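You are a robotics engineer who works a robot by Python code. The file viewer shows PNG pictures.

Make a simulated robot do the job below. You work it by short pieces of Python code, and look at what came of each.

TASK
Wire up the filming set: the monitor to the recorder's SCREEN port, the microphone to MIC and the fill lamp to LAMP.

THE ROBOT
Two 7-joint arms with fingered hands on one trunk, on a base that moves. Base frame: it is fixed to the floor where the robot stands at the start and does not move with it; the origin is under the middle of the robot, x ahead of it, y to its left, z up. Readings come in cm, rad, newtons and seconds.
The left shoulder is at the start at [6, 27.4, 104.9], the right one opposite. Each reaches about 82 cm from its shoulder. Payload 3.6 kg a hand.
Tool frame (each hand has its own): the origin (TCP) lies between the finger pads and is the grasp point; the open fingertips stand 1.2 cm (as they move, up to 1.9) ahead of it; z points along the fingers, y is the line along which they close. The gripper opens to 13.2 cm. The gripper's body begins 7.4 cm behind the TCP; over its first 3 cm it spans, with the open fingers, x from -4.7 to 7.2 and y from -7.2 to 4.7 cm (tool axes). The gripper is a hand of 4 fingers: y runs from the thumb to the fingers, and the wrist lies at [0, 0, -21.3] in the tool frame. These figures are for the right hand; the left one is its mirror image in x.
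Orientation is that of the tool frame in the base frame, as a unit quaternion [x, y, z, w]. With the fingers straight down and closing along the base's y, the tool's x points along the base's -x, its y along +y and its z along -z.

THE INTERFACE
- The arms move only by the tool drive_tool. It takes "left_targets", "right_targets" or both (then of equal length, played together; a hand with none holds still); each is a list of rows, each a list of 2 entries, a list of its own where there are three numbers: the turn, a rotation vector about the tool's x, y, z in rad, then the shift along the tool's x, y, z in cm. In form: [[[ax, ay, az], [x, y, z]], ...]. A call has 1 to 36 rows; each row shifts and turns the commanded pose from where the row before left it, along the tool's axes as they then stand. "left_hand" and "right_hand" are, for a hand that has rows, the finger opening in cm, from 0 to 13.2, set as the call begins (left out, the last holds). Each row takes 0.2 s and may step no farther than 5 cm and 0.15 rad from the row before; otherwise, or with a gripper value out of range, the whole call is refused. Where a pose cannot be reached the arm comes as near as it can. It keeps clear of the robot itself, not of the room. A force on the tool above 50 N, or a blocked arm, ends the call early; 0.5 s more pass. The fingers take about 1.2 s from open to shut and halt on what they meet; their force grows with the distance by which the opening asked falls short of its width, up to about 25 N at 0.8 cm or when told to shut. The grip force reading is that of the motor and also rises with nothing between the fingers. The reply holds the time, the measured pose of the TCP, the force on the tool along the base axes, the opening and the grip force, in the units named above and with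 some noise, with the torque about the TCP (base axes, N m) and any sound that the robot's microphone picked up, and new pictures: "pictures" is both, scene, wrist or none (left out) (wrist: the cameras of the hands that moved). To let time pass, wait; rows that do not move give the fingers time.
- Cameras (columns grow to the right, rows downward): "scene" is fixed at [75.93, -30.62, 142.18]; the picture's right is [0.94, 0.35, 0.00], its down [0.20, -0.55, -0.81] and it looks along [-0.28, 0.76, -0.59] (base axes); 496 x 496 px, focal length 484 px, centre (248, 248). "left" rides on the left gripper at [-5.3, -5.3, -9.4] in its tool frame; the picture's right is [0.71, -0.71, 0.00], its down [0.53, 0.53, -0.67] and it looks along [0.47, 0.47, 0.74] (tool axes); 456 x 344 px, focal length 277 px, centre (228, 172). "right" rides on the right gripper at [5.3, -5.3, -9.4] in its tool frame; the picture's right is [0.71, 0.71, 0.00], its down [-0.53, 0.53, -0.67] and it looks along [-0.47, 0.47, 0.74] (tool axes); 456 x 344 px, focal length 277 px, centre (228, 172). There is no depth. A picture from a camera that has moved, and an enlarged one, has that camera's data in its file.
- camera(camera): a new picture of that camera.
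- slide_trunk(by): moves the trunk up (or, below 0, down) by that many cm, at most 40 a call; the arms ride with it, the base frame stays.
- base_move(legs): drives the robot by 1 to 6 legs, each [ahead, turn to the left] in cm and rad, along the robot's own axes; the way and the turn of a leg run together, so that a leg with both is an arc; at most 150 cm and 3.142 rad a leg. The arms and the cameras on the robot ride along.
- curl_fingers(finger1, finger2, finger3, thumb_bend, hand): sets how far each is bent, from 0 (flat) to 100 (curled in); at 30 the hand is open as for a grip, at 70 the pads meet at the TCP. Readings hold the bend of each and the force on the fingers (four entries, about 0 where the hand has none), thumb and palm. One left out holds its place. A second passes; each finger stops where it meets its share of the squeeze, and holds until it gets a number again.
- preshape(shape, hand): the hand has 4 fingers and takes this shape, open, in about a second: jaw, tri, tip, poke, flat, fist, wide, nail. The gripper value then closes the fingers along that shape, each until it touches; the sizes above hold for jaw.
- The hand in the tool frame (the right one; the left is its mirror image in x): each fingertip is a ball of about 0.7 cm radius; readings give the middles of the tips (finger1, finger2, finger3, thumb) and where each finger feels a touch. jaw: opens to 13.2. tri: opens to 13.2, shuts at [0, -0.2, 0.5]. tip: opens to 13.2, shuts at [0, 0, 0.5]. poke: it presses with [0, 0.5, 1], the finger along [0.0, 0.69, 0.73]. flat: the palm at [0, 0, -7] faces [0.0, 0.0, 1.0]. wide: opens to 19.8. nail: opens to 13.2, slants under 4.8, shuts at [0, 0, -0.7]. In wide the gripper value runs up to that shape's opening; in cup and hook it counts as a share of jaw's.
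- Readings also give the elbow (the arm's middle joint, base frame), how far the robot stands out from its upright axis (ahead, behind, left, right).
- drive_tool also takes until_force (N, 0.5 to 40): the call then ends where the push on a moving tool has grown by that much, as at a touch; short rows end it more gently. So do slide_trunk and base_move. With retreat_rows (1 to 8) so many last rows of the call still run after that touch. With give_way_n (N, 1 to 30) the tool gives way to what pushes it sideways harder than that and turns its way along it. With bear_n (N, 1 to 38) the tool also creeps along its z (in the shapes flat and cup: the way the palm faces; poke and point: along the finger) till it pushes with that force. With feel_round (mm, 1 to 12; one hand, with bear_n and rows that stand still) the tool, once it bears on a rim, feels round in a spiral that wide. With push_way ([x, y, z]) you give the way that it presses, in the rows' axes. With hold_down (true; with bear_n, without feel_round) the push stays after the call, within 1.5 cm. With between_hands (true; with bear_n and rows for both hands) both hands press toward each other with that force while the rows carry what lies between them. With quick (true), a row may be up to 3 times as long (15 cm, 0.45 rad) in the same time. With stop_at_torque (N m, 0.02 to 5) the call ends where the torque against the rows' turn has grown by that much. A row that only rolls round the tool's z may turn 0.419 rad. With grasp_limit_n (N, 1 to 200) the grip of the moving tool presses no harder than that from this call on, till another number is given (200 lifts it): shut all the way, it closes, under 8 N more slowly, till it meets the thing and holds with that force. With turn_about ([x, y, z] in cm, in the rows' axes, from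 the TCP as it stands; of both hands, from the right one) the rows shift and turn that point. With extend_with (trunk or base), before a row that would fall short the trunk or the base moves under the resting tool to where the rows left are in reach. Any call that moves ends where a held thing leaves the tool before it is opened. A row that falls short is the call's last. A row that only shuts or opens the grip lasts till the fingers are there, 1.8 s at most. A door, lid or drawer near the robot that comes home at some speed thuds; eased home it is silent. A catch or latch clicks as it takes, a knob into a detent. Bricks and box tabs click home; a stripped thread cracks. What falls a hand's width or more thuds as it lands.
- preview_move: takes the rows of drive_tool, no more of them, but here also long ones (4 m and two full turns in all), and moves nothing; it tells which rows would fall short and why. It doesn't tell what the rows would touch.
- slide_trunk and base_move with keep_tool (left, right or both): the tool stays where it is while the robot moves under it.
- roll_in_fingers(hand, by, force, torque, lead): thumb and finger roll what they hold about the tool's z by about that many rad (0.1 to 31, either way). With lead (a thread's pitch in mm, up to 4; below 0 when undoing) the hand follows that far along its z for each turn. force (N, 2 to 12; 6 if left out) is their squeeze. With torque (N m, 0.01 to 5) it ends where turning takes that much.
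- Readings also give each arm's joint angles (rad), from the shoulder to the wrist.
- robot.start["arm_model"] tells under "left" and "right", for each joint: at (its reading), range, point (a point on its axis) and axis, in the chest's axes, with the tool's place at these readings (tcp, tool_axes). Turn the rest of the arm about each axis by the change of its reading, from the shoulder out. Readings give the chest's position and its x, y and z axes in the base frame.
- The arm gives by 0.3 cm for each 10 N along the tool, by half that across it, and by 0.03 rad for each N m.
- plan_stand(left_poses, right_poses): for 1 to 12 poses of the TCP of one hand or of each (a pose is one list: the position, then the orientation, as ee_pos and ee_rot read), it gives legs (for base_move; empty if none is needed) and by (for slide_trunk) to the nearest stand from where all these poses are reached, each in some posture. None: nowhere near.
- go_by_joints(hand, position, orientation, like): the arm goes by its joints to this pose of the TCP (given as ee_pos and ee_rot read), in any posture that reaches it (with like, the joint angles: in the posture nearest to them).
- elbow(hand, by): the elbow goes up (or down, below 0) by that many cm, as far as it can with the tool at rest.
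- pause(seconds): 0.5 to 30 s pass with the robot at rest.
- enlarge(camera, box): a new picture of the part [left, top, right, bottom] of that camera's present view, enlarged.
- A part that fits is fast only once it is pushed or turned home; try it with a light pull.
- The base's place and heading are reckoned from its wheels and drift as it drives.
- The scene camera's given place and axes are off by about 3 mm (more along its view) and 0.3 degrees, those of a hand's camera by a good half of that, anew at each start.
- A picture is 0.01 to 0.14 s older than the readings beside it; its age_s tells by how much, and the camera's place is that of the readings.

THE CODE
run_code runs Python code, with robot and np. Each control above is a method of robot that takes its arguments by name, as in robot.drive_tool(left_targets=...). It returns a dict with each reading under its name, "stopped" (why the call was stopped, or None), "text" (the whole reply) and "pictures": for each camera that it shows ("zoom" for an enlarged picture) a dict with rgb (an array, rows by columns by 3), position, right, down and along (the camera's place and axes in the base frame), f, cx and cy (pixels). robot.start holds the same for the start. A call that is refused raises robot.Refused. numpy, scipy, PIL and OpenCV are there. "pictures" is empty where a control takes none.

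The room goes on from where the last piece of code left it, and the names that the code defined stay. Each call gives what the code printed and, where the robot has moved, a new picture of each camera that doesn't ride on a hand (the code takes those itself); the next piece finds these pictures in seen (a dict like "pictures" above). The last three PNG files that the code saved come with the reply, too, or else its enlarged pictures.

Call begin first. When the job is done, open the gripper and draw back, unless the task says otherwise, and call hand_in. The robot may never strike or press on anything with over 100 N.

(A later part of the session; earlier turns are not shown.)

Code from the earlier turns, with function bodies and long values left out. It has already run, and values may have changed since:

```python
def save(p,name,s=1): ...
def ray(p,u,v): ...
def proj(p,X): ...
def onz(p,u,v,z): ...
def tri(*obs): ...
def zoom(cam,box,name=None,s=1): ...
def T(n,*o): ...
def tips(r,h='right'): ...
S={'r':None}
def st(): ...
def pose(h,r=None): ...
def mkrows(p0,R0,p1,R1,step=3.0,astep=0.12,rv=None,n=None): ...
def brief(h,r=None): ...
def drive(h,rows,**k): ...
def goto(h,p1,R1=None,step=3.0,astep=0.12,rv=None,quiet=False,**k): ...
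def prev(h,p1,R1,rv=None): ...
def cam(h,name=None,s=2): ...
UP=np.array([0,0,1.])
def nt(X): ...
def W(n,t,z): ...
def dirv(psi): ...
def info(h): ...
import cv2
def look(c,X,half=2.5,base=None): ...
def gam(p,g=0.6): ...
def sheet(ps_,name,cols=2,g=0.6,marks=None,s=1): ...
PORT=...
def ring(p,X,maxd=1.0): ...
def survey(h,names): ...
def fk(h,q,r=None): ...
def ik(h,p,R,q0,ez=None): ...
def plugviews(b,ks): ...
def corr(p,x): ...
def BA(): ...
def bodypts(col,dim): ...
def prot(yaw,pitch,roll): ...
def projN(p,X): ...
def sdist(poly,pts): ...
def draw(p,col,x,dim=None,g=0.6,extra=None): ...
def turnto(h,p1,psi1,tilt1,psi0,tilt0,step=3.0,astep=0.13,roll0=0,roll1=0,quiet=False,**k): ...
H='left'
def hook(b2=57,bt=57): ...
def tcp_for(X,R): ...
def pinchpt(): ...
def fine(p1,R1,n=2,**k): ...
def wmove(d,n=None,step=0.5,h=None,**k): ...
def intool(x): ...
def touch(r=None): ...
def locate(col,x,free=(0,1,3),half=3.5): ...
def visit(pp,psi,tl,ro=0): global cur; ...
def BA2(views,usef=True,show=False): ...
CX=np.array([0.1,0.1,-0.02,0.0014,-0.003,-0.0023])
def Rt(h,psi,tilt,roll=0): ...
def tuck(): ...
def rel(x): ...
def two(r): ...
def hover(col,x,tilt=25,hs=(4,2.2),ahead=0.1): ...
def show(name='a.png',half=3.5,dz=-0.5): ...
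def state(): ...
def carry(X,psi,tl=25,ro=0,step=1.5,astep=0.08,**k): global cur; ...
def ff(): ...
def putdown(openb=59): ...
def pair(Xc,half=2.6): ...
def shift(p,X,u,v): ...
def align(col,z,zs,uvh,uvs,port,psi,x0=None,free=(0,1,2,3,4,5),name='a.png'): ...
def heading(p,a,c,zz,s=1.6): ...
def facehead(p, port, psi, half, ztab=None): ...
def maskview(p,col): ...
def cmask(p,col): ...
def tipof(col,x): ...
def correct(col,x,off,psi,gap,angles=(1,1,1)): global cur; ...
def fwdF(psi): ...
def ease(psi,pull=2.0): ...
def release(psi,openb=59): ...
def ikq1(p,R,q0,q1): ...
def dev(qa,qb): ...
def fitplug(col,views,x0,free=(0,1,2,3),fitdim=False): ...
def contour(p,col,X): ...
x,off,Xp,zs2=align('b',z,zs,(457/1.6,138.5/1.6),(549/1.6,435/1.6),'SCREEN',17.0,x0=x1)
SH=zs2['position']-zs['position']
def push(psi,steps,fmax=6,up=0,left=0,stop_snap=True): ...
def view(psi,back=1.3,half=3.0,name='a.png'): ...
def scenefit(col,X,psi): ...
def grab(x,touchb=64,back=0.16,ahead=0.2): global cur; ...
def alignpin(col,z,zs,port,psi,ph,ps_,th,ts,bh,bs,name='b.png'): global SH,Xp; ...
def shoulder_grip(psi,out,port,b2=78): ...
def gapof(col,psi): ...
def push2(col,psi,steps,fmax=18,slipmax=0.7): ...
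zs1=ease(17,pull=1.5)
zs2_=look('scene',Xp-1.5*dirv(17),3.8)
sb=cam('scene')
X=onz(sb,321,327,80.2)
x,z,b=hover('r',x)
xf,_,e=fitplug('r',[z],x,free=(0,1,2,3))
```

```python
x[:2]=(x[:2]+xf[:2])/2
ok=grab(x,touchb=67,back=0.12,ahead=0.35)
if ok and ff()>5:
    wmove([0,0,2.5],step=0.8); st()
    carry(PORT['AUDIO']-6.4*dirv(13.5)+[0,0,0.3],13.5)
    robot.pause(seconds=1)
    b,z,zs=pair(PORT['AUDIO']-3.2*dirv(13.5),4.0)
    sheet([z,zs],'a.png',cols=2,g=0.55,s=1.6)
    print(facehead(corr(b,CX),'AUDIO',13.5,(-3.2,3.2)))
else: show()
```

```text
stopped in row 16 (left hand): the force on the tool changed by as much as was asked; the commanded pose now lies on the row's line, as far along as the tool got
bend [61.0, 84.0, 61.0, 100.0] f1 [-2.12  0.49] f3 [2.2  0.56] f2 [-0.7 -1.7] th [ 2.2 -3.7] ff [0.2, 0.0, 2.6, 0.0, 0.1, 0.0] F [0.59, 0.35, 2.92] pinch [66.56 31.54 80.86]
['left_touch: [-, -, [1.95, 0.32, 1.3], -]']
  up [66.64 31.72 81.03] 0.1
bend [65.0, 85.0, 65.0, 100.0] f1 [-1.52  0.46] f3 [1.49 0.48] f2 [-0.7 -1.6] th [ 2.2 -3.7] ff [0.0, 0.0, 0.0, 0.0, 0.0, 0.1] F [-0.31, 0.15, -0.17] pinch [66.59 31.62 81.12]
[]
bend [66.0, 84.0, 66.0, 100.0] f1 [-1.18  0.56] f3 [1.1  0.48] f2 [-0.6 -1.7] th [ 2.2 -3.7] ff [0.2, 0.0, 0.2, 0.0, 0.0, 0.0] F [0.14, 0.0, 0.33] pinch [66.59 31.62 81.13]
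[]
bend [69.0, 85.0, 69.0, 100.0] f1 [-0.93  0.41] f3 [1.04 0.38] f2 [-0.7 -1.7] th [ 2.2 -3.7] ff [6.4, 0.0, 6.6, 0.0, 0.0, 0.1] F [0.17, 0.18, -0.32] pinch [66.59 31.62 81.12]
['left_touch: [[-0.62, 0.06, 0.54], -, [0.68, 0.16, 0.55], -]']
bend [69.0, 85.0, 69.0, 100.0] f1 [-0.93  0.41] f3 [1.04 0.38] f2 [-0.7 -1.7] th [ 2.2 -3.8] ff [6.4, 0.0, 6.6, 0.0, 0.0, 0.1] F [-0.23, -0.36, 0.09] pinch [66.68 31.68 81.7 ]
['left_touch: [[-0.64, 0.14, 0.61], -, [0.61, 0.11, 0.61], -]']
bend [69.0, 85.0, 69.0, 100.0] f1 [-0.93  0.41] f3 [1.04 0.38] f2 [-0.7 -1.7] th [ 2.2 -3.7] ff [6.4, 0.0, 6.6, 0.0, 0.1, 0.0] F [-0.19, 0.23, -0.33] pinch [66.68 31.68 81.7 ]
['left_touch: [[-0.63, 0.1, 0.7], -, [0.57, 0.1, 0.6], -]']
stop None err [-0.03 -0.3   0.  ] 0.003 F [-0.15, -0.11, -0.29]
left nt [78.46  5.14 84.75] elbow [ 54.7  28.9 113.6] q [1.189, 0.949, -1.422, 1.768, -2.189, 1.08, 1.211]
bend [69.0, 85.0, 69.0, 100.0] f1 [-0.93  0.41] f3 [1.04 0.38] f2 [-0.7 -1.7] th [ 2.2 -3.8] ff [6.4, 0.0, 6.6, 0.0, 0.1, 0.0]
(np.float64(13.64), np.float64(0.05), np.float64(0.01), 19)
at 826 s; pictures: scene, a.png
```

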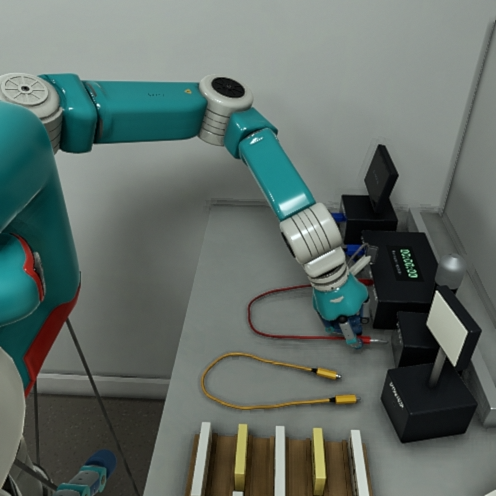

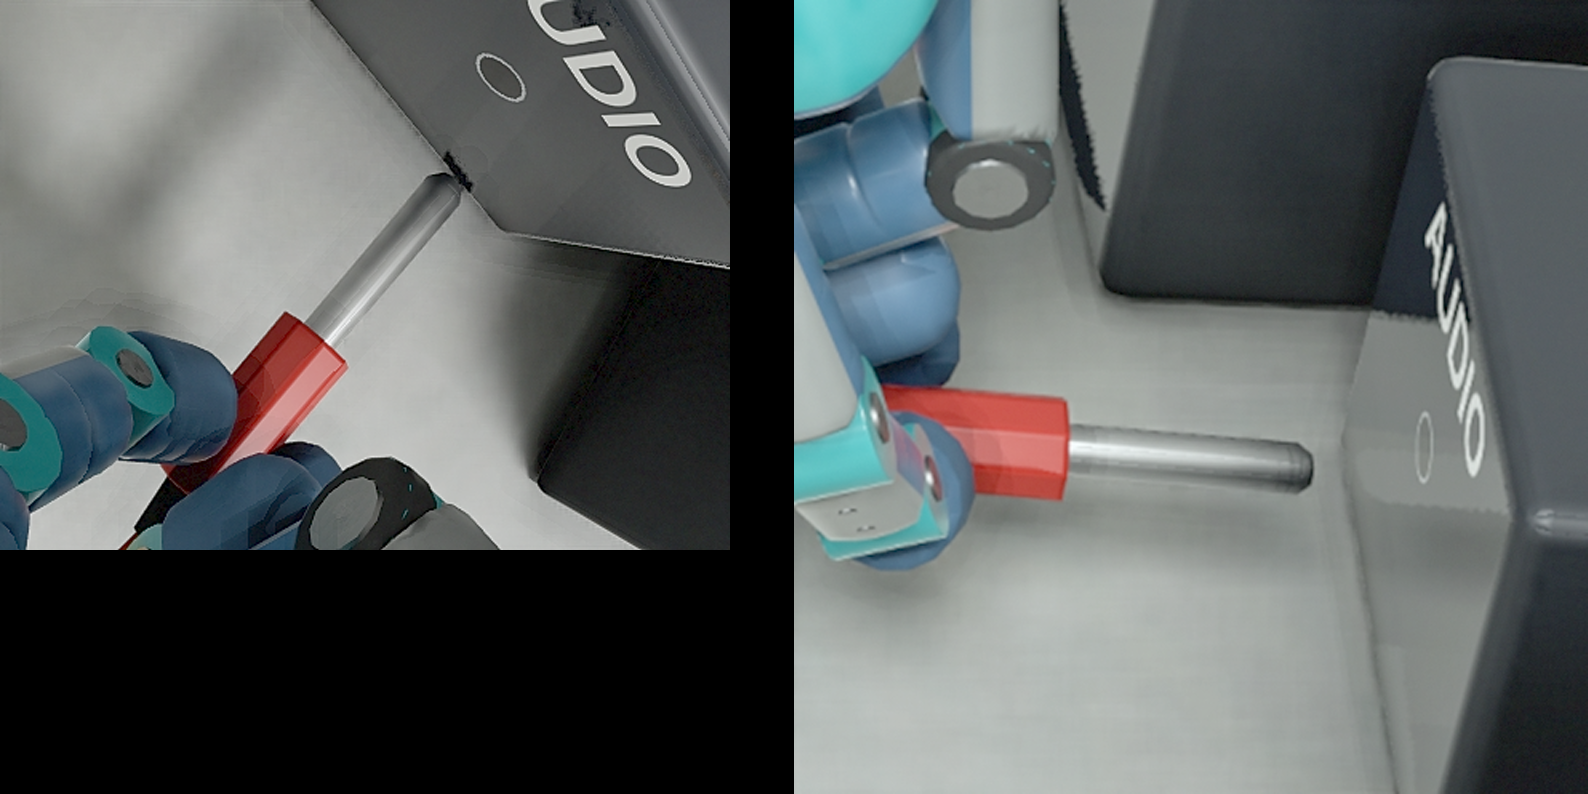

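```python
x,off,xb,offb=alignpin('r',z,zs,'AUDIO',13.6,(501,77),(1424.5,448),(453,179),(1311,469),(316,341),(1065,448))
x1=correct('r',x,off,13.6,0.45,angles=(1,1,0))
b,z,zs=view(13.6,2.3,3.2)
```

```text
picked: off [-1.38 -0.46 -0.05] yaw 13.3 pitch 0.3 pin 2.98 [0.01, 0.01] [0.05, 0.05] SH [0.193 0.329 0.35 ]
body fit: off [-1.36 -0.45 -0.01] [13.4  1.4  2. ] 0.014 rel [ 0.56 -0.08 -0.42]
at 828 s; pictures: scene, b.png, a.png
```

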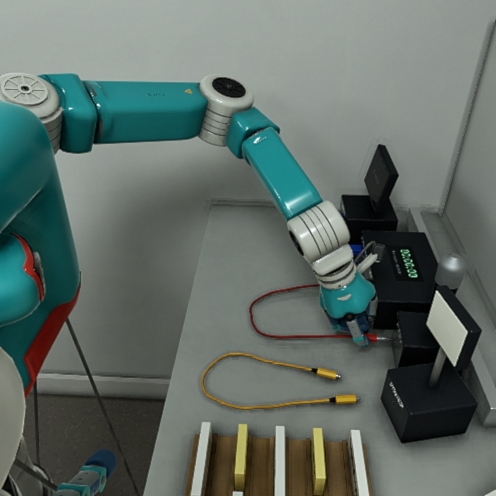

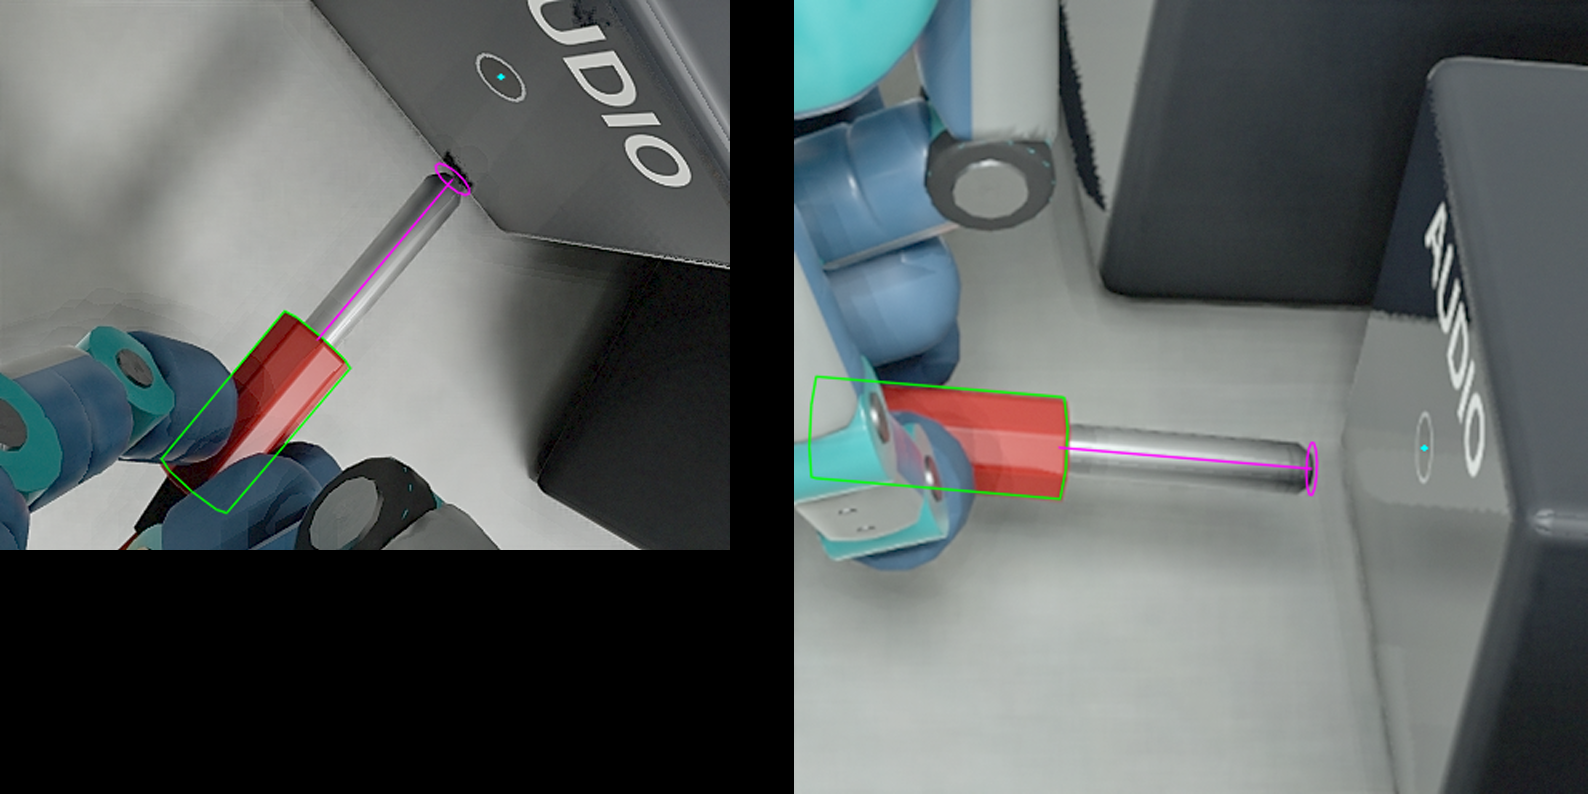

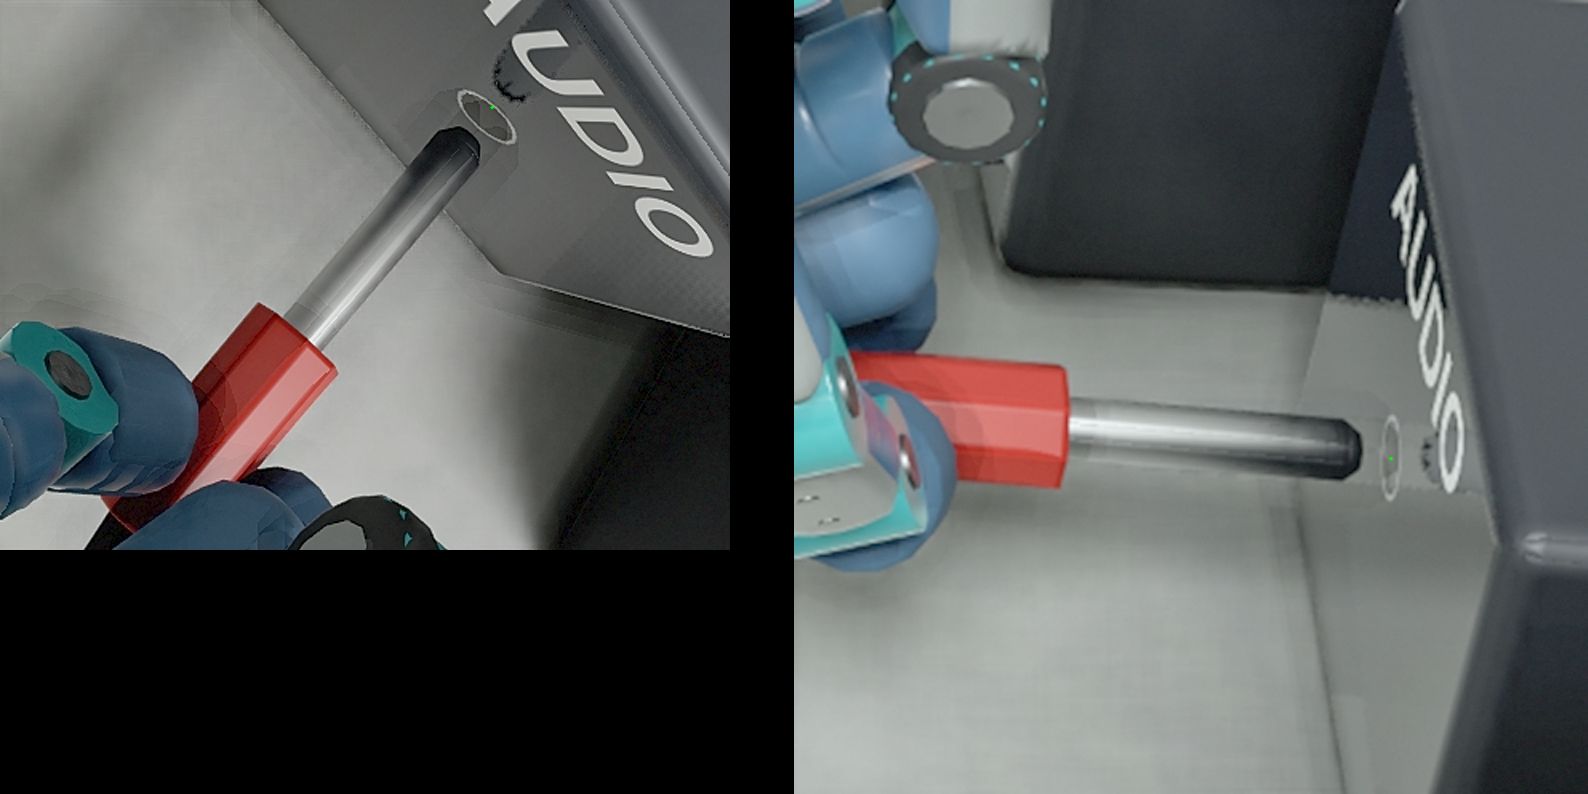

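```python
x,off,xb,offb=alignpin('r',z,zs,'AUDIO',13.6,(487,116.5),(1391,458),(470,136),(1360,450),(296,338),(1064,426))
if np.abs(off[1:]).max()<0.15:
    push(13.6,[0.45,0.2,0.3,0.3,0.3,0.3,0.3,0.2],4.5,up=-off[2],left=-off[1])
    b,z,zs=view(13.6,1.8,3.2); print(gapof('r',13.6))
```

```text
picked: off [-0.3   0.03  0.05] yaw 12.9 pitch 1.0 pin 2.95 [0.0, 0.0] [0.03, 0.03] SH [0.097 0.306 0.32 ]
body fit: off [-0.26 -0.01  0.05] [12.7  1.1  2.8] 0.008 rel [ 0.64 -0.08 -0.35]
0.45 F [-0.2  0.  -0.4] fwd -4.79 [6.3, 0.0, 6.5, 0.0, 0.0, 0.1] None []
0.65 F [ 0.2 -0.  -0.2] fwd -4.4 [6.3, 0.0, 6.6, 0.0, 0.0, 0.1] None []
0.95 F [-0.   0.2 -0.4] fwd -4.22 [6.3, 0.0, 6.6, 0.0, 0.0, 0.1] None []
1.25 F [-1.8 -0.4  0.2] fwd -3.99 [6.6, 0.0, 7.0, 0.0, 0.0, 0.1] None []
1.55 F [-5.6 -0.2  1. ] fwd -3.77 [7.1, 0.0, 7.6, 0.0, 0.0, 0.1] None []
['left_touch: [[-0.4, 0.07, 0.7], -, [0.58, 0.11, 0.56], -]']
1.86
at 835 s; pictures: scene, b.png, a.png
```

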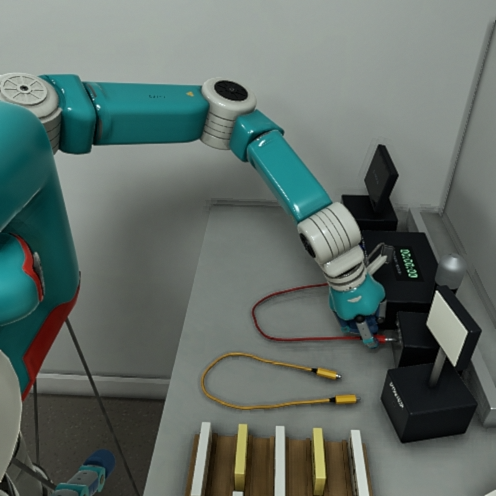

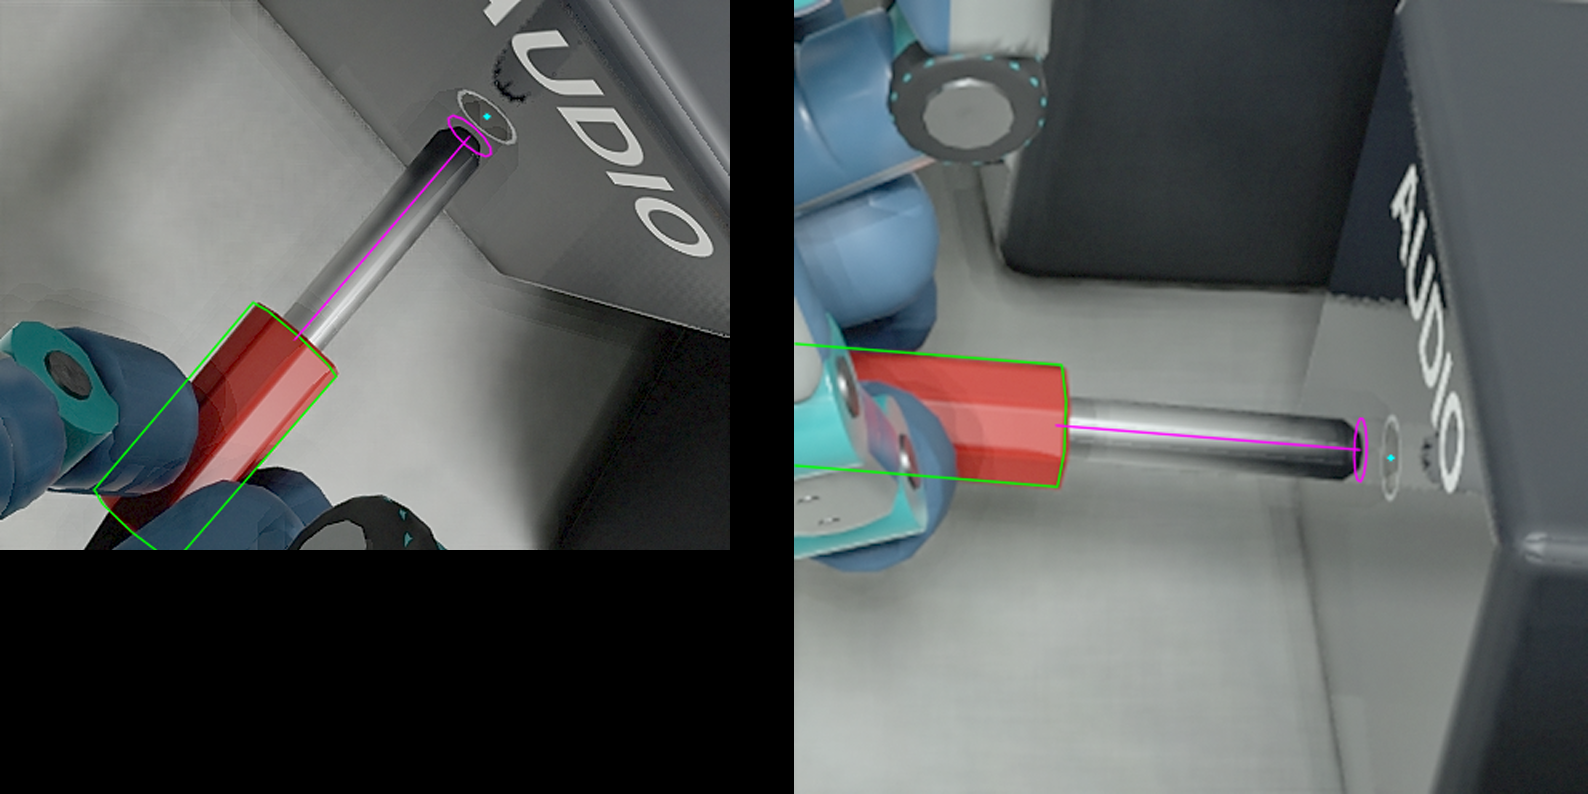

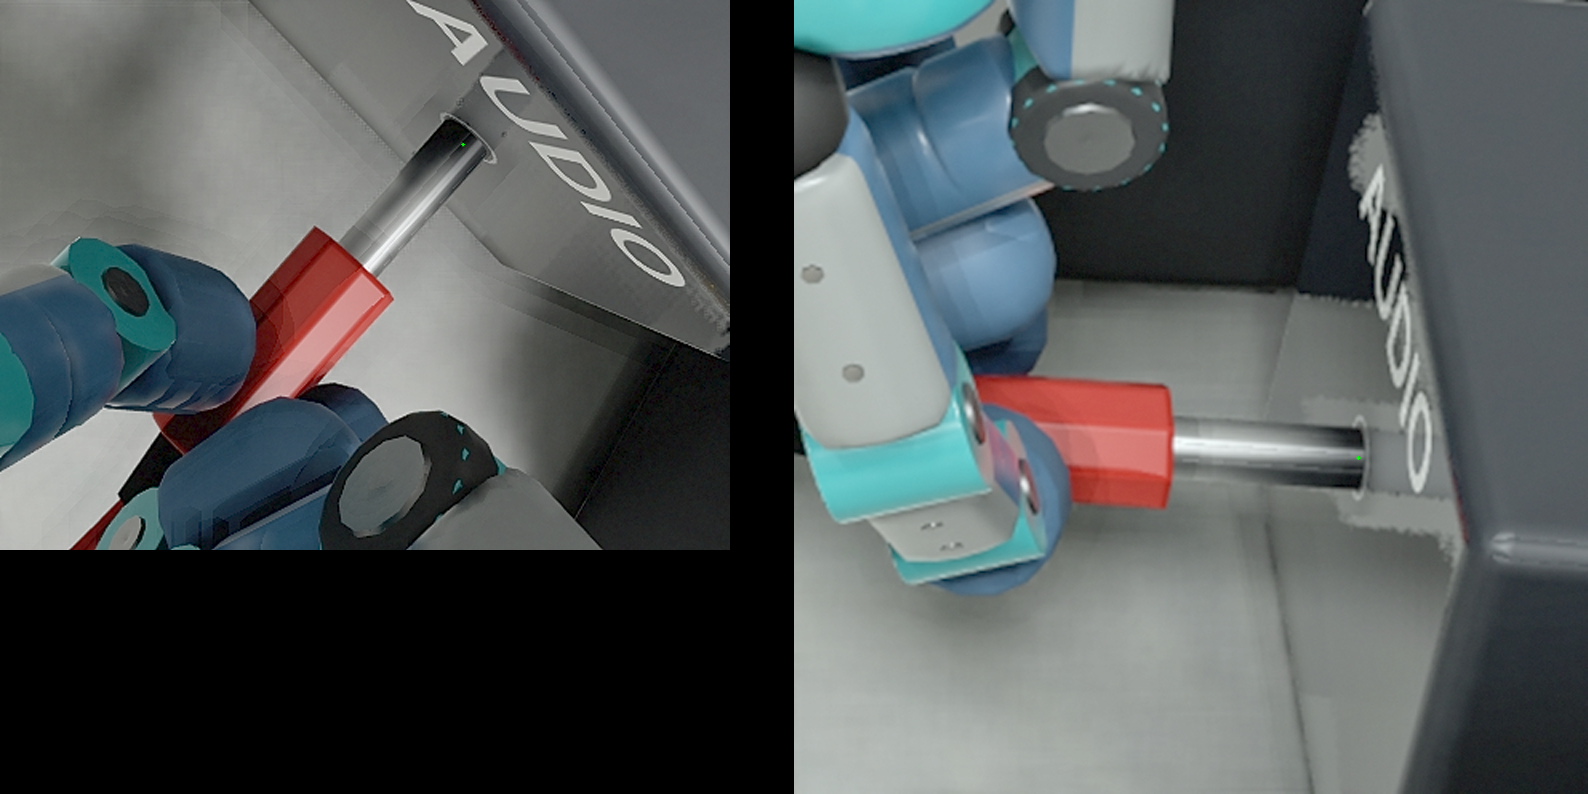

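```python
sn=push2('r',13.6,[0.2]*4,fmax=7.5,slipmax=0.4)
def relax(psi):
    d=dirv(psi); st()
    for i in range(8):
        F=fwdF(psi)
        if F>-1.0: break
        wmove(-d*float(np.clip(-F/17,0.06,0.3)),step=0.1); st()
    print('relaxed',S['r'][H+'_mean force'])
relax(13.6)
g=gapof('r',13.6); print(g)
b,z,zs=view(13.6,1.8,3.2,'b.png')
if g<1.7:
    for b2 in [64,61]: r=robot.curl_fingers(finger1=b2,finger3=b2,hand=H)
    st(); wmove(-dirv(13.6)*0.6+UP*1.8,step=0.5); st()
    g=gapof('r',13.6); print(g)
    b,z,zs=view(13.6,2.5,3.6)
```

```text
gap 1.86
0.2 F [-5.6 -0.5  1.2] fwd -3.72 [7.1, 0.1, 7.6, 0.0, 0.1, 0.0] None []
['left_touch: [[-0.46, 0.15, 0.51], -, [0.59, 0.13, 0.61], -]']
     gap 1.81 slip 0.0
0.2 F [-4.4 -0.4  1. ] fwd -3.31 [6.8, 0.1, 7.3, 0.0, 0.0, 0.0] None []
['left_touch: [[-0.5, 0.15, 0.67], -, [0.67, 0.17, 0.62], -]']
     gap 1.45 slip 0.05
0.2 F [-5.4 -0.1  1.8] fwd -3.25 [7.4, 0.1, 7.6, 0.0, 0.0, 0.0] None []
['left_touch: [[-0.53, 0.1, 0.54], -, [0.62, 0.08, 0.58], -]']
     gap 1.41 slip 0.07
0.2 F [-6.6 -0.2  1.9] fwd -3.05 [7.8, 0.1, 8.0, 0.0, 0.1, 0.0] None []
['left_touch: [[-0.49, 0.1, 0.61], -, [0.58, 0.1, 0.61], -]']
     gap 1.2 slip 0.05
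relaxed [0.09, 0.17, 0.99]
1.17
1.19
at 846 s; pictures: scene, b.png, a.png
```

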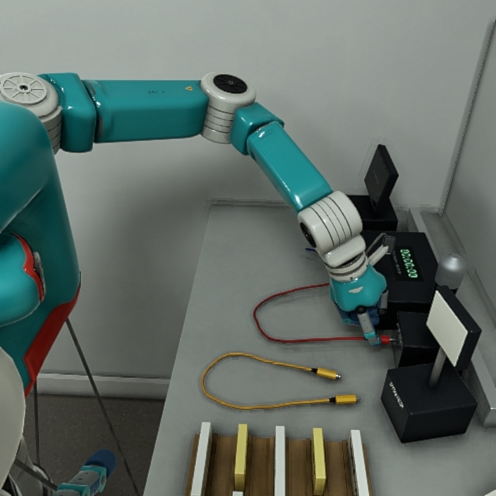

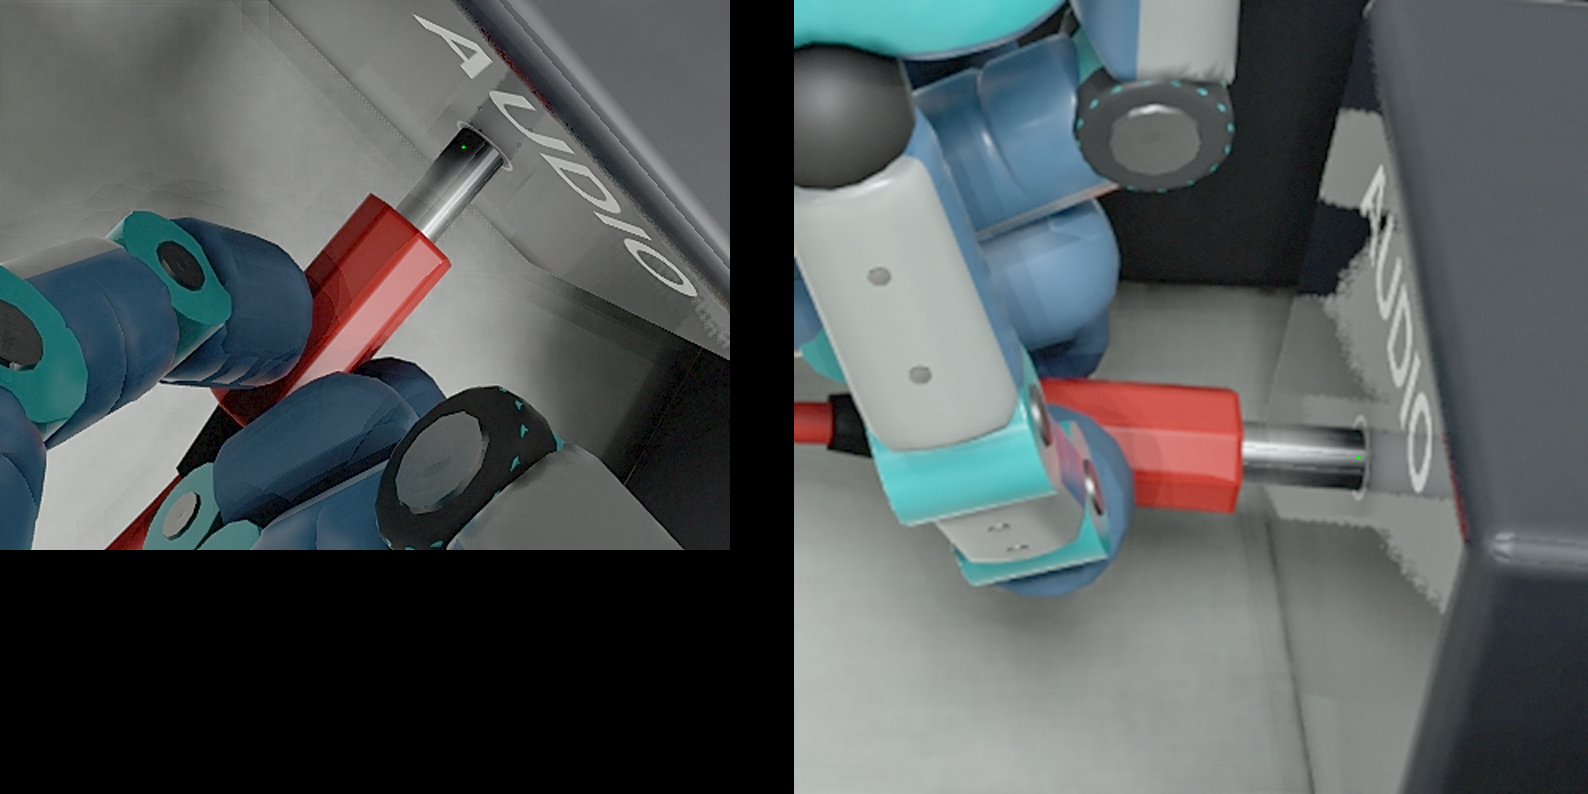

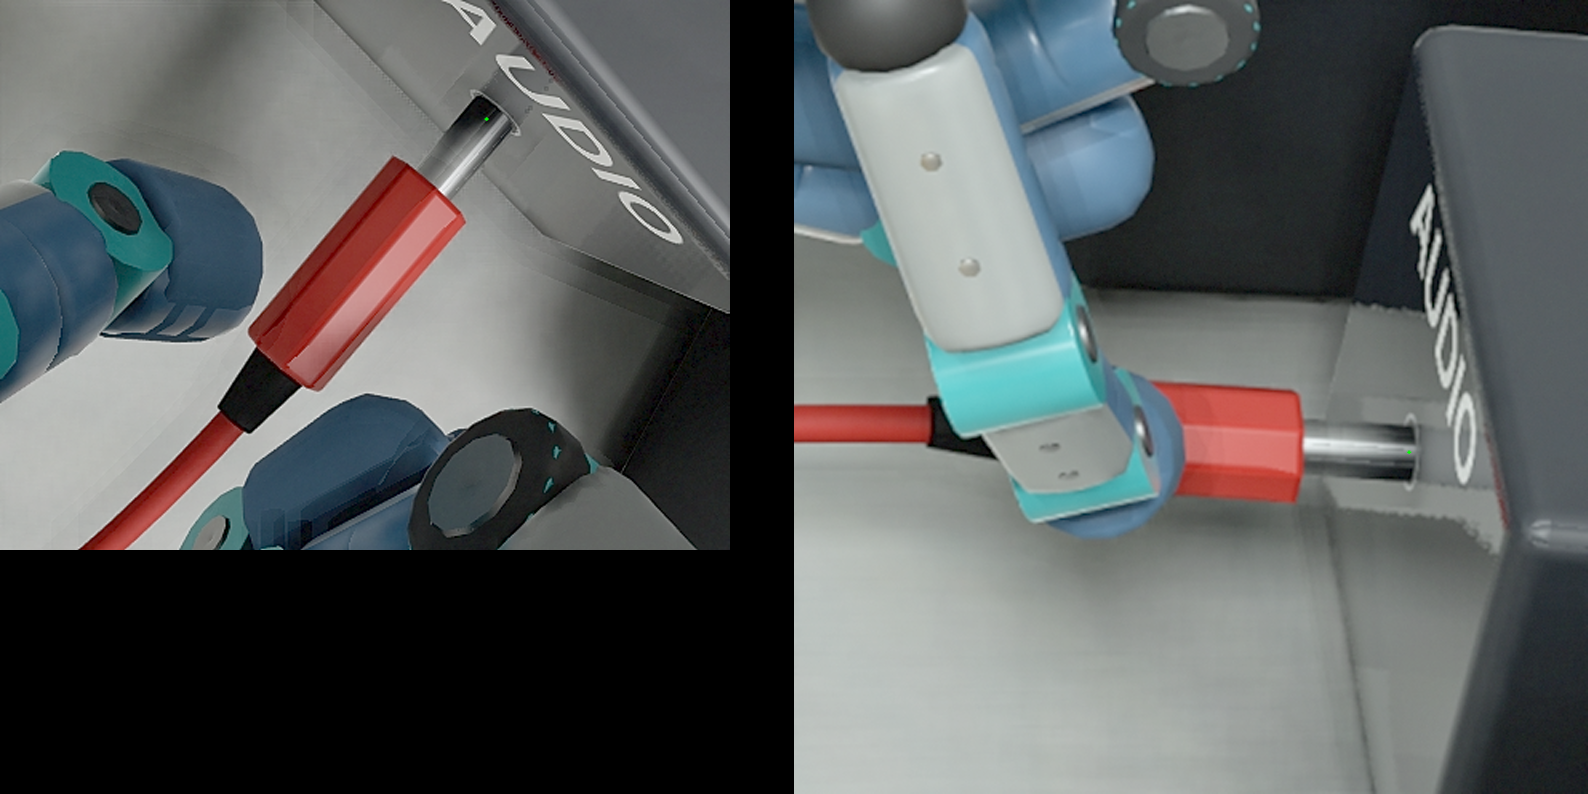

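```python
class Watch:
    def __init__(s,box):
        s.box=box; s.ref=s.get()
    def get(s):
        p=zoom('scene',s.box); s.f=p['f']; return cv2.cvtColor(p['rgb'],cv2.COLOR_RGB2GRAY).astype(np.float32)
    def moved(s):
        g=s.get(); t=s.ref[100:-100,100:-100]; r=cv2.matchTemplate(g,t,cv2.TM_CCOEFF_NORMED); _,mx,_,loc=cv2.minMaxLoc(r)
        return (np.array(loc)-100)/s.f*75,round(mx,2)
def push2(col,psi,steps,fmax=18,slipmax=0.7,watch=()):
    d=dirv(psi); g0=gapof(col,psi); st(); f0=(pinchpt()-Xp)@d; print('gap',g0)
    for s in steps:
        sn=push(psi,[s],fmax); g=gapof(col,psi); slip=((pinchpt()-Xp)@d-f0)-(g0-g); mv=[w.moved() for w in watch]
        print('     gap',g,'slip',round(slip,2),[(m[0].round(2).tolist(),m[1]) for m in mv])
        if sn or abs(fwdF(psi))>fmax or slip>slipmax or ff()<2 or any(np.linalg.norm(m[0])>0.35 for m in mv): return sn
wm=Watch([425,240,480,295])
Xp=Xp+dirv(13.6)*0.1; SH=SH+dirv(13.6)*0.1
shoulder_grip(13.6,1.2,'AUDIO'); cur=(13.6,25,0)
robot.curl_fingers(finger1=86,finger3=86,hand=H); state()
sn=push2('r',13.6,[0.2]*14,watch=[wm])
b,z,zs=view(13.6,2.3,3.6)
```

```text
left pos [75.1  28.5  84.32] x [ 0.239 -0.971 -0.002] z [ 0.411  0.103 -0.906] F [-0.5, 0.5, -0.8] w 3.76 ff [0.0, 0.0, 0.0, 0.0, 0.1, 0.0] stop None
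   err [ 0.28 -0.02 -0.13] 0.004
bend [61.0, 84.0, 61.0, 100.0] f1 [-2.06  0.5 ] f3 [2.06 0.46] f2 [-0.7 -1.7] th [ 2.2 -3.8] ff [0.0, 0.0, 0.0, 0.0, 0.0, 0.1] F [0.37, -0.05, -0.02] pinch [75.26 28.54 83.89]
[]
bend [66.0, 85.0, 66.0, 100.0] f1 [-1.32  0.51] f3 [1.24 0.51] f2 [-0.7 -1.7] th [ 2.2 -3.8] ff [0.0, 0.0, 0.0, 0.1, 0.0, 0.0] F [0.31, 0.34, 0.02] pinch [75.26 28.53 83.89]
[]
bend [69.0, 84.0, 69.0, 100.0] f1 [-0.82  0.58] f3 [0.81 0.63] f2 [-0.7 -1.7] th [ 2.2 -3.8] ff [5.6, 0.0, 4.7, 0.0, 0.0, 0.1] F [-0.44, 0.86, -0.07] pinch [75.26 28.56 83.89]
['left_touch: [[-0.34, -0.04, 0.61], -, [0.38, -0.1, 0.52], -]']
bend [69.0, 85.0, 70.0, 100.0] f1 [-0.8   0.51] f3 [0.84 0.49] f2 [-0.7 -1.7] th [ 2.2 -3.9] ff [5.6, 0.1, 5.5, 0.0, 0.0, 0.0] F [0.12, 0.05, 0.17] pinch [75.28 28.54 83.87]
['left_touch: [[-0.33, -0.12, 0.48], -, [0.27, -0.07, 0.43], -]']
bend [69.0, 84.0, 70.0, 100.0] f1 [-0.8   0.51] f3 [0.73 0.54] f2 [-0.6 -1.7] th [ 2.2 -3.7] ff [6.3, 0.1, 6.0, 0.1, 0.0, 0.0] F [0.78, 0.29, 0.18] pinch [75.29 28.54 83.87]
['left_touch: [[-0.31, -0.07, 0.58], -, [0.28, -0.13, 0.37], -]']
gap 1.15
0.2 F [-1.4  0.2 -0.4] fwd -4.74 [6.4, 0.0, 6.3, 0.0, 0.1, 0.0] None []
['left_touch: [[-0.38, -0.18, 0.53], -, [0.28, -0.08, 0.37], -]']
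     gap 1.15 slip -0.07 [([0.0, 0.0], 1.0)]
0.2 F [-3.8  0.6 -0.1] fwd -4.76 [6.7, 0.1, 6.2, 0.0, 0.0, 0.1] None []
['left_touch: [[-0.35, -0.11, 0.53], -, [0.3, -0.13, 0.43], -]']
     gap 1.12 slip -0.11 [([0.0, 0.0], 1.0)]
0.2 F [-6.4  0.   0.4] fwd -4.5 [7.5, 0.1, 6.9, 0.0, 0.1, 0.0] None []
['left_touch: [[-0.42, -0.11, 0.47], -, [0.31, -0.15, 0.38], -]']
     gap 1.05 slip 0.08 [([0.0, 0.0], 1.0)]
0.2 F [-8.1  0.7 -0.2] fwd -4.52 [8.4, 0.0, 7.5, 0.0, 0.1, 0.1] None []
['left_touch: [[-0.36, -0.09, 0.47], -, [0.25, -0.11, 0.42], -]']
     gap 0.94 slip -0.06 [([0.0, 0.0], 1.0)]
0.2 F [-10.6   0.2   0.5] fwd -4.27 [9.4, 0.0, 8.2, 0.0, 0.1, 0.0] None []
['left_touch: [[-0.47, -0.06, 0.5], -, [0.3, -0.1, 0.36], -]']
     gap 0.89 slip 0.14 [([0.0, 0.0], 1.0)]
0.2 F [-8.9  1.2  0.3] fwd -4.07 [9.6, 0.0, 7.6, 0.1, 0.0, 0.0] None []
['left_touch: [[-0.5, -0.11, 0.52], -, [0.23, -0.08, 0.45], -]']
     gap 0.57 slip 0.03 [([0.0, 0.0], 1.0)]
0.2 F [-9.2  0.3 -0.1] fwd -3.91 [9.1, 0.1, 8.1, 0.0, 0.1, 0.0] None []
['left_touch: [[-0.52, -0.13, 0.48], -, [0.39, -0.18, 0.46], -]']
     gap 0.41 slip 0.02 [([0.0, 0.0], 1.0)]
0.2 F [-9.4  0.8 -0.2] fwd -3.77 [9.6, 0.1, 7.8, 0.0, 0.1, 0.0] None []
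['left_touch: [[-0.57, -0.15, 0.54], -, [0.33, -0.11, 0.36], -]']
     gap 0.28 slip 0.03 [([0.0, 0.0], 1.0)]
0.2 F [-9.7  0.8 -0.2] fwd -3.62 [9.8, 0.0, 8.0, 0.0, 0.0, 0.0] None []
['left_touch: [[-0.49, -0.06, 0.5], -, [0.25, -0.1, 0.41], -]']
     gap 0.12 slip 0.03 [([0.02, 0.02], 1.0)]
0.2 F [-9.5  1.4 -0.3] fwd -3.29 [10.3, 0.0, 7.4, 0.1, 0.0, 0.0] None ['heard: snap']
['left_touch: [[-0.5, -0.04, 0.53], -, [0.28, -0.07, 0.41], -]']
     gap -0.09 slip 0.14 [([0.02, 0.02], 1.0)]
at 872 s; pictures: scene, a.png
```

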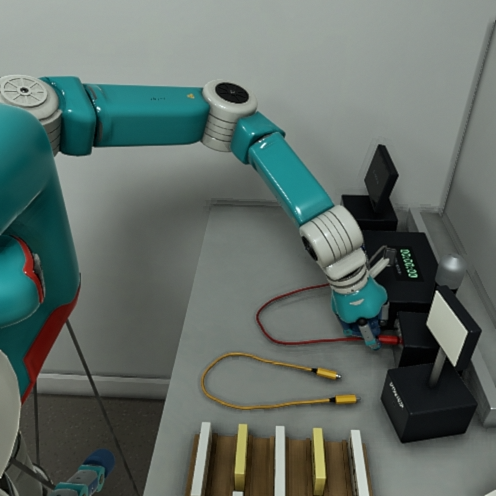

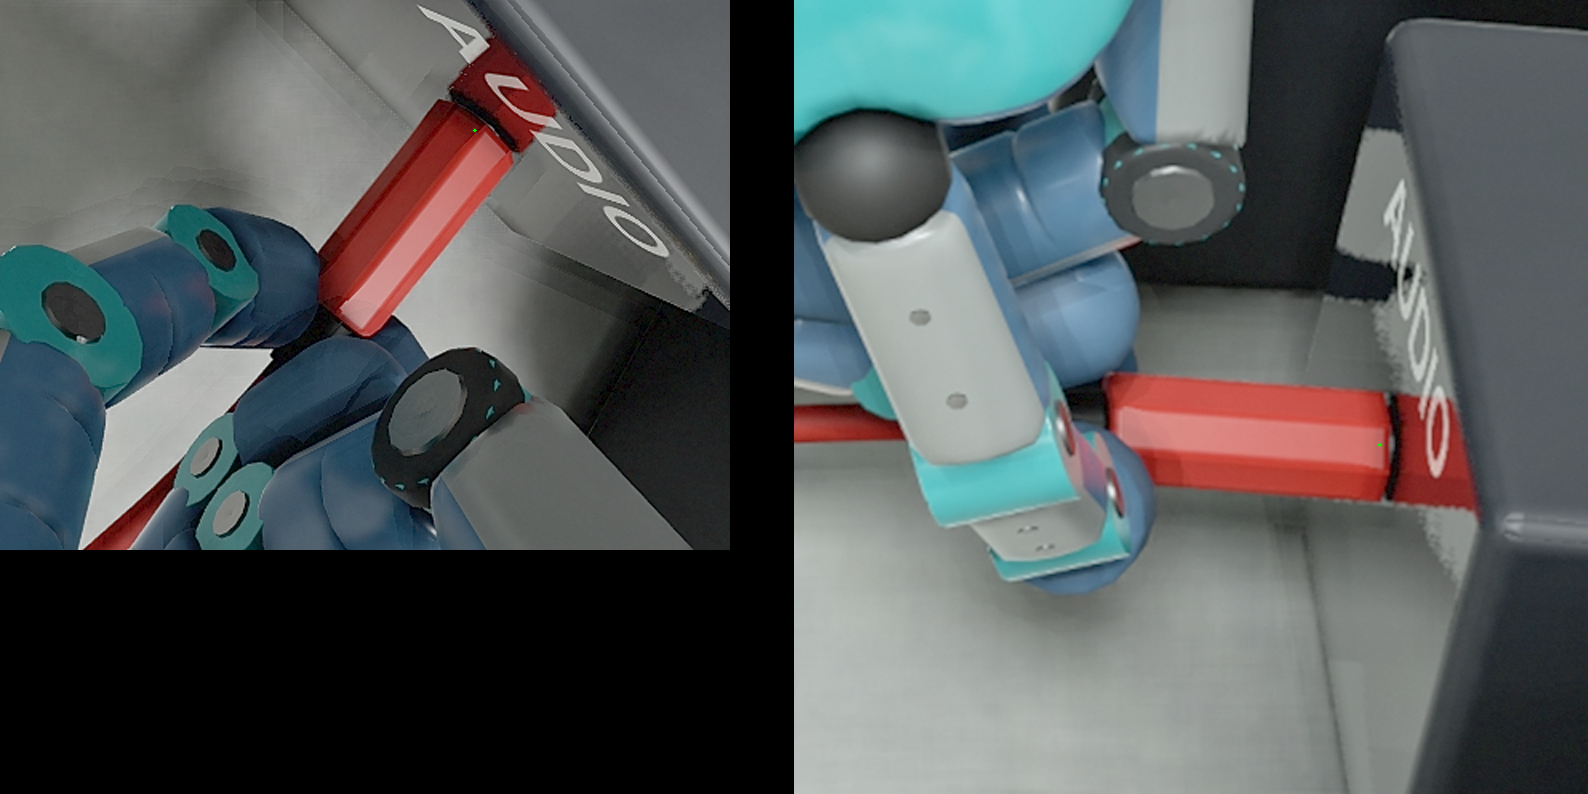

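```python
push(13.6,[0.12,0.12,0.12],11.8); print(wm.moved())
zs1=ease(13.6,pull=1.5)
release(13.6,openb=61); cur=(13.6,25,0)
zs2_=look('scene',Xp-1.5*dirv(13.6),3.8); print(wm.moved())
sb=cam('scene'); X=onz(sb,346,399,80.2)
xA,imA=scenefit('y',X,24)
X=onz(sb,326,373,80.2)
xB,imB=scenefit('y',X,5)
sheet([zs1,zs2_,imA,imB],'b.png',cols=2,g=0.6)
```

```text
0.12 F [-10.    0.7   0.3] fwd -3.4 [10.2, 0.1, 8.2, 0.0, 0.0, 0.0] None []
0.24 F [-11.8   0.2  -0.1] fwd -3.39 [10.7, 0.0, 8.8, 0.1, 0.0, 0.0] None []
0.36 F [-12.    0.8  -0.3] fwd -3.15 [11.4, 0.1, 9.0, 0.0, 0.0, 0.0] None []
['left_touch: [[-0.52, -0.28, 0.54], -, [0.26, -0.14, 0.35], -]']
(array([0.155, 0.034]), 0.96)
  back 0.3 -6.9 -3.18
  back 0.6 -2.8 -3.22
  back 0.87 2.7 -3.35
rest [1.53, 0.45, 0.43]
bend [64.0, 84.0, 64.0, 100.0] f1 [-1.68  0.51] f3 [1.62 0.51] f2 [-0.7 -1.8] th [ 2.2 -3.7] ff [0.0, 0.0, 0.0, 0.0, 0.0, 0.0] F [-0.06, 0.01, -0.03] pinch [76.52 28.96 83.99]
[]
bend [62.0, 85.0, 61.0, 100.0] f1 [-2.09  0.6 ] f3 [2.25 0.5 ] f2 [-0.8 -1.8] th [ 2.2 -3.7] ff [0.1, 0.0, 0.0, 0.1, 0.0, 0.1] F [0.11, 0.29, -0.23] pinch [76.5  28.95 83.99]
[]
left pos [73.66 28.24 89.87] x [ 0.229 -0.973  0.005] z [ 0.417  0.093 -0.904] F [-0.1, -0.23, 0.07] w 3.7 ff [0.1, 0.1, 0.0, 0.1, 0.0, 0.0] stop None
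(array([0.172, 0.034]), 0.96)
scene [73.908 17.877 80.2   24.276  0.     0.   ] [75.906 -4.513 80.2  ] 0.011
scene [70.062 21.714 80.2    2.725  0.     0.   ] [73.349  0.281 80.2  ] 0.013
at 887 s; pictures: scene, b.png
```

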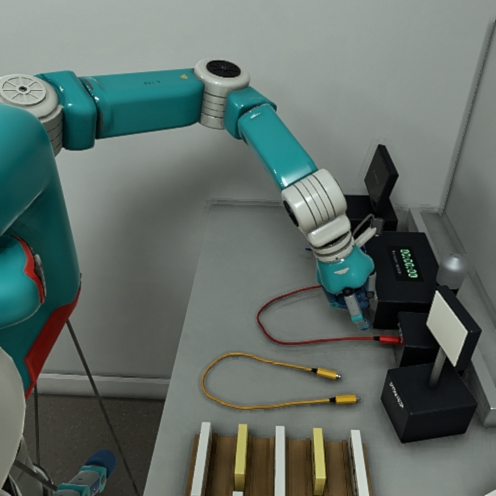

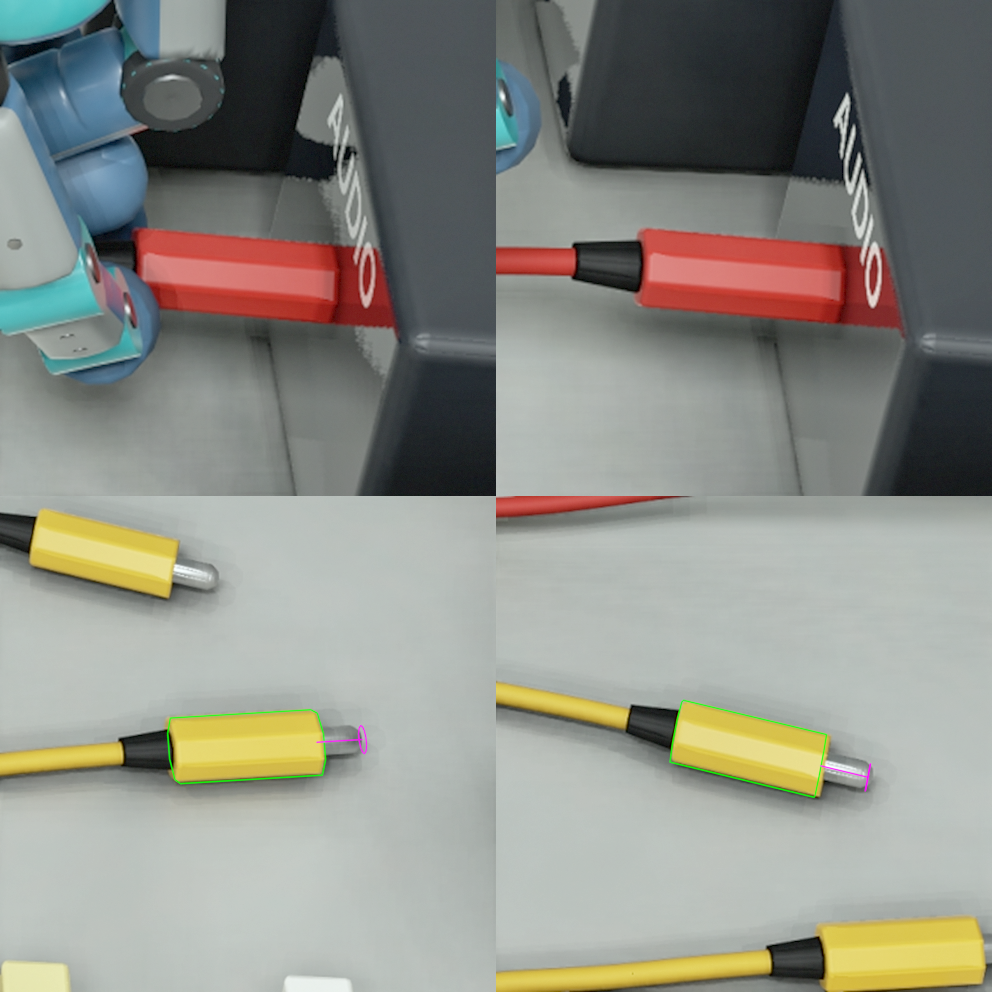

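```python
x=xB
r=robot.curl_fingers(finger1=62,finger3=62,hand=H); st()
carry(x[:3]+[0,0,9],x[3],25,step=2.5)
x,z,b=hover('y',x); info(H)
xf,_,e=fitplug('y',[z],x,free=(0,1,2,3)); print(xf,e,rel(xf))
sheet([b,draw(z,'y',x,g=1)],'b.png',cols=2,g=0.6)
if np.abs(rel(x)[:2]).max()<0.6 and e<0.04:
    x[:2]=(x[:2]+xf[:2])/2
    ok=grab(x,touchb=67,back=0.12,ahead=0.4)
    show()
```

```text
stop None err [-0.02 -0.2  -0.23] 0.007 F [0.03, -0.04, 0.05]
left nt [73.34  0.48 89.73] elbow [ 54.8  29.1 116.1] q [1.279, 0.991, -1.401, 2.014, -2.138, 1.169, 1.206]
bend [62.0, 84.0, 62.0, 100.0] f1 [-2.03  0.42] f3 [1.92 0.49] f2 [-0.6 -1.7] th [ 2.2 -3.7] ff [0.1, 0.0, 0.0, 0.1, 0.0, 0.0]
[70.312 21.813 80.55   3.011  0.     0.   ] 0.009 [ 0.17 -0.32 -3.95]
[70.359 21.666 80.55   3.883  0.     0.   ] 0.022 [ 0.07 -0.14 -2.01]
left nt [73.4   0.35 82.97] elbow [ 55.1  28.1 111.7] q [1.164, 0.908, -1.464, 1.916, -2.292, 1.089, 1.234]
[70.315 21.902 81.127  3.416  0.     0.   ] 0.008053959996684701 [ 0.04  0.1  -1.43]
stopped in row 16 (left hand): the force on the tool changed by as much as was asked; the commanded pose now lies on the row's line, as far along as the tool got
bend [62.0, 85.0, 62.0, 100.0] f1 [-2.03  0.42] f3 [1.9 0.6] f2 [-0.7 -1.7] th [ 2.2 -3.7] ff [0.1, 0.1, 2.5, 0.1, 0.0, 0.0] F [0.23, -0.39, 2.64] pinch [69.84 21.73 80.84]
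['left_touch: [-, -, [1.78, 0.38, 1.3], -]']
  up [69.96 21.75 80.89] 0.1
bend [65.0, 85.0, 65.0, 100.0] f1 [-1.43  0.52] f3 [1.5  0.51] f2 [-0.7 -1.7] th [ 2.2 -3.7] ff [0.0, 0.0, 0.1, 0.0, 0.0, 0.1] F [0.45, 0.16, -0.05] pinch [70.   21.72 80.88]
[]
bend [66.0, 84.0, 67.0, 100.0] f1 [-1.31  0.51] f3 [1.17 0.5 ] f2 [-0.6 -1.7] th [ 2.2 -3.7] ff [0.4, 0.0, 0.1, 0.1, 0.1, 0.0] F [0.26, -0.43, -0.72] pinch [70.   21.72 80.88]
[]
bend [69.0, 85.0, 69.0, 100.0] f1 [-1.02  0.37] f3 [1.04 0.44] f2 [-0.6 -1.7] th [ 2.2 -3.8] ff [7.2, 0.1, 6.7, 0.1, 0.0, 0.0] F [0.13, 0.35, -0.01] pinch [70.   21.72 80.88]
['left_touch: [[-0.57, 0.03, 0.56], -, [0.62, 0.06, 0.59], -]']
bend [69.0, 85.0, 69.0, 100.0] f1 [-1.02  0.37] f3 [1.04 0.44] f2 [-0.6 -1.7] th [ 2.2 -3.8] ff [7.1, 0.2, 6.8, 0.0, 0.0, 0.0] F [0.17, -0.41, -0.15] pinch [69.9  21.68 81.94]
['left_touch: [[-0.66, -0.01, 0.58], -, [0.54, 0.09, 0.65], -]']
bend [69.0, 84.0, 69.0, 100.0] f1 [-1.02  0.37] f3 [1.04 0.44] f2 [-0.6 -1.6] th [ 2.1 -3.7] ff [7.7, 0.0, 7.5, 0.1, 0.0, 0.0] F [0.01, -0.23, -0.24] pinch [69.91 21.68 81.95]
['left_touch: [[-0.63, 0.09, 0.55], -, [0.51, 0.14, 0.61], -]']
at 914 s; pictures: scene, b.png, a.png
```

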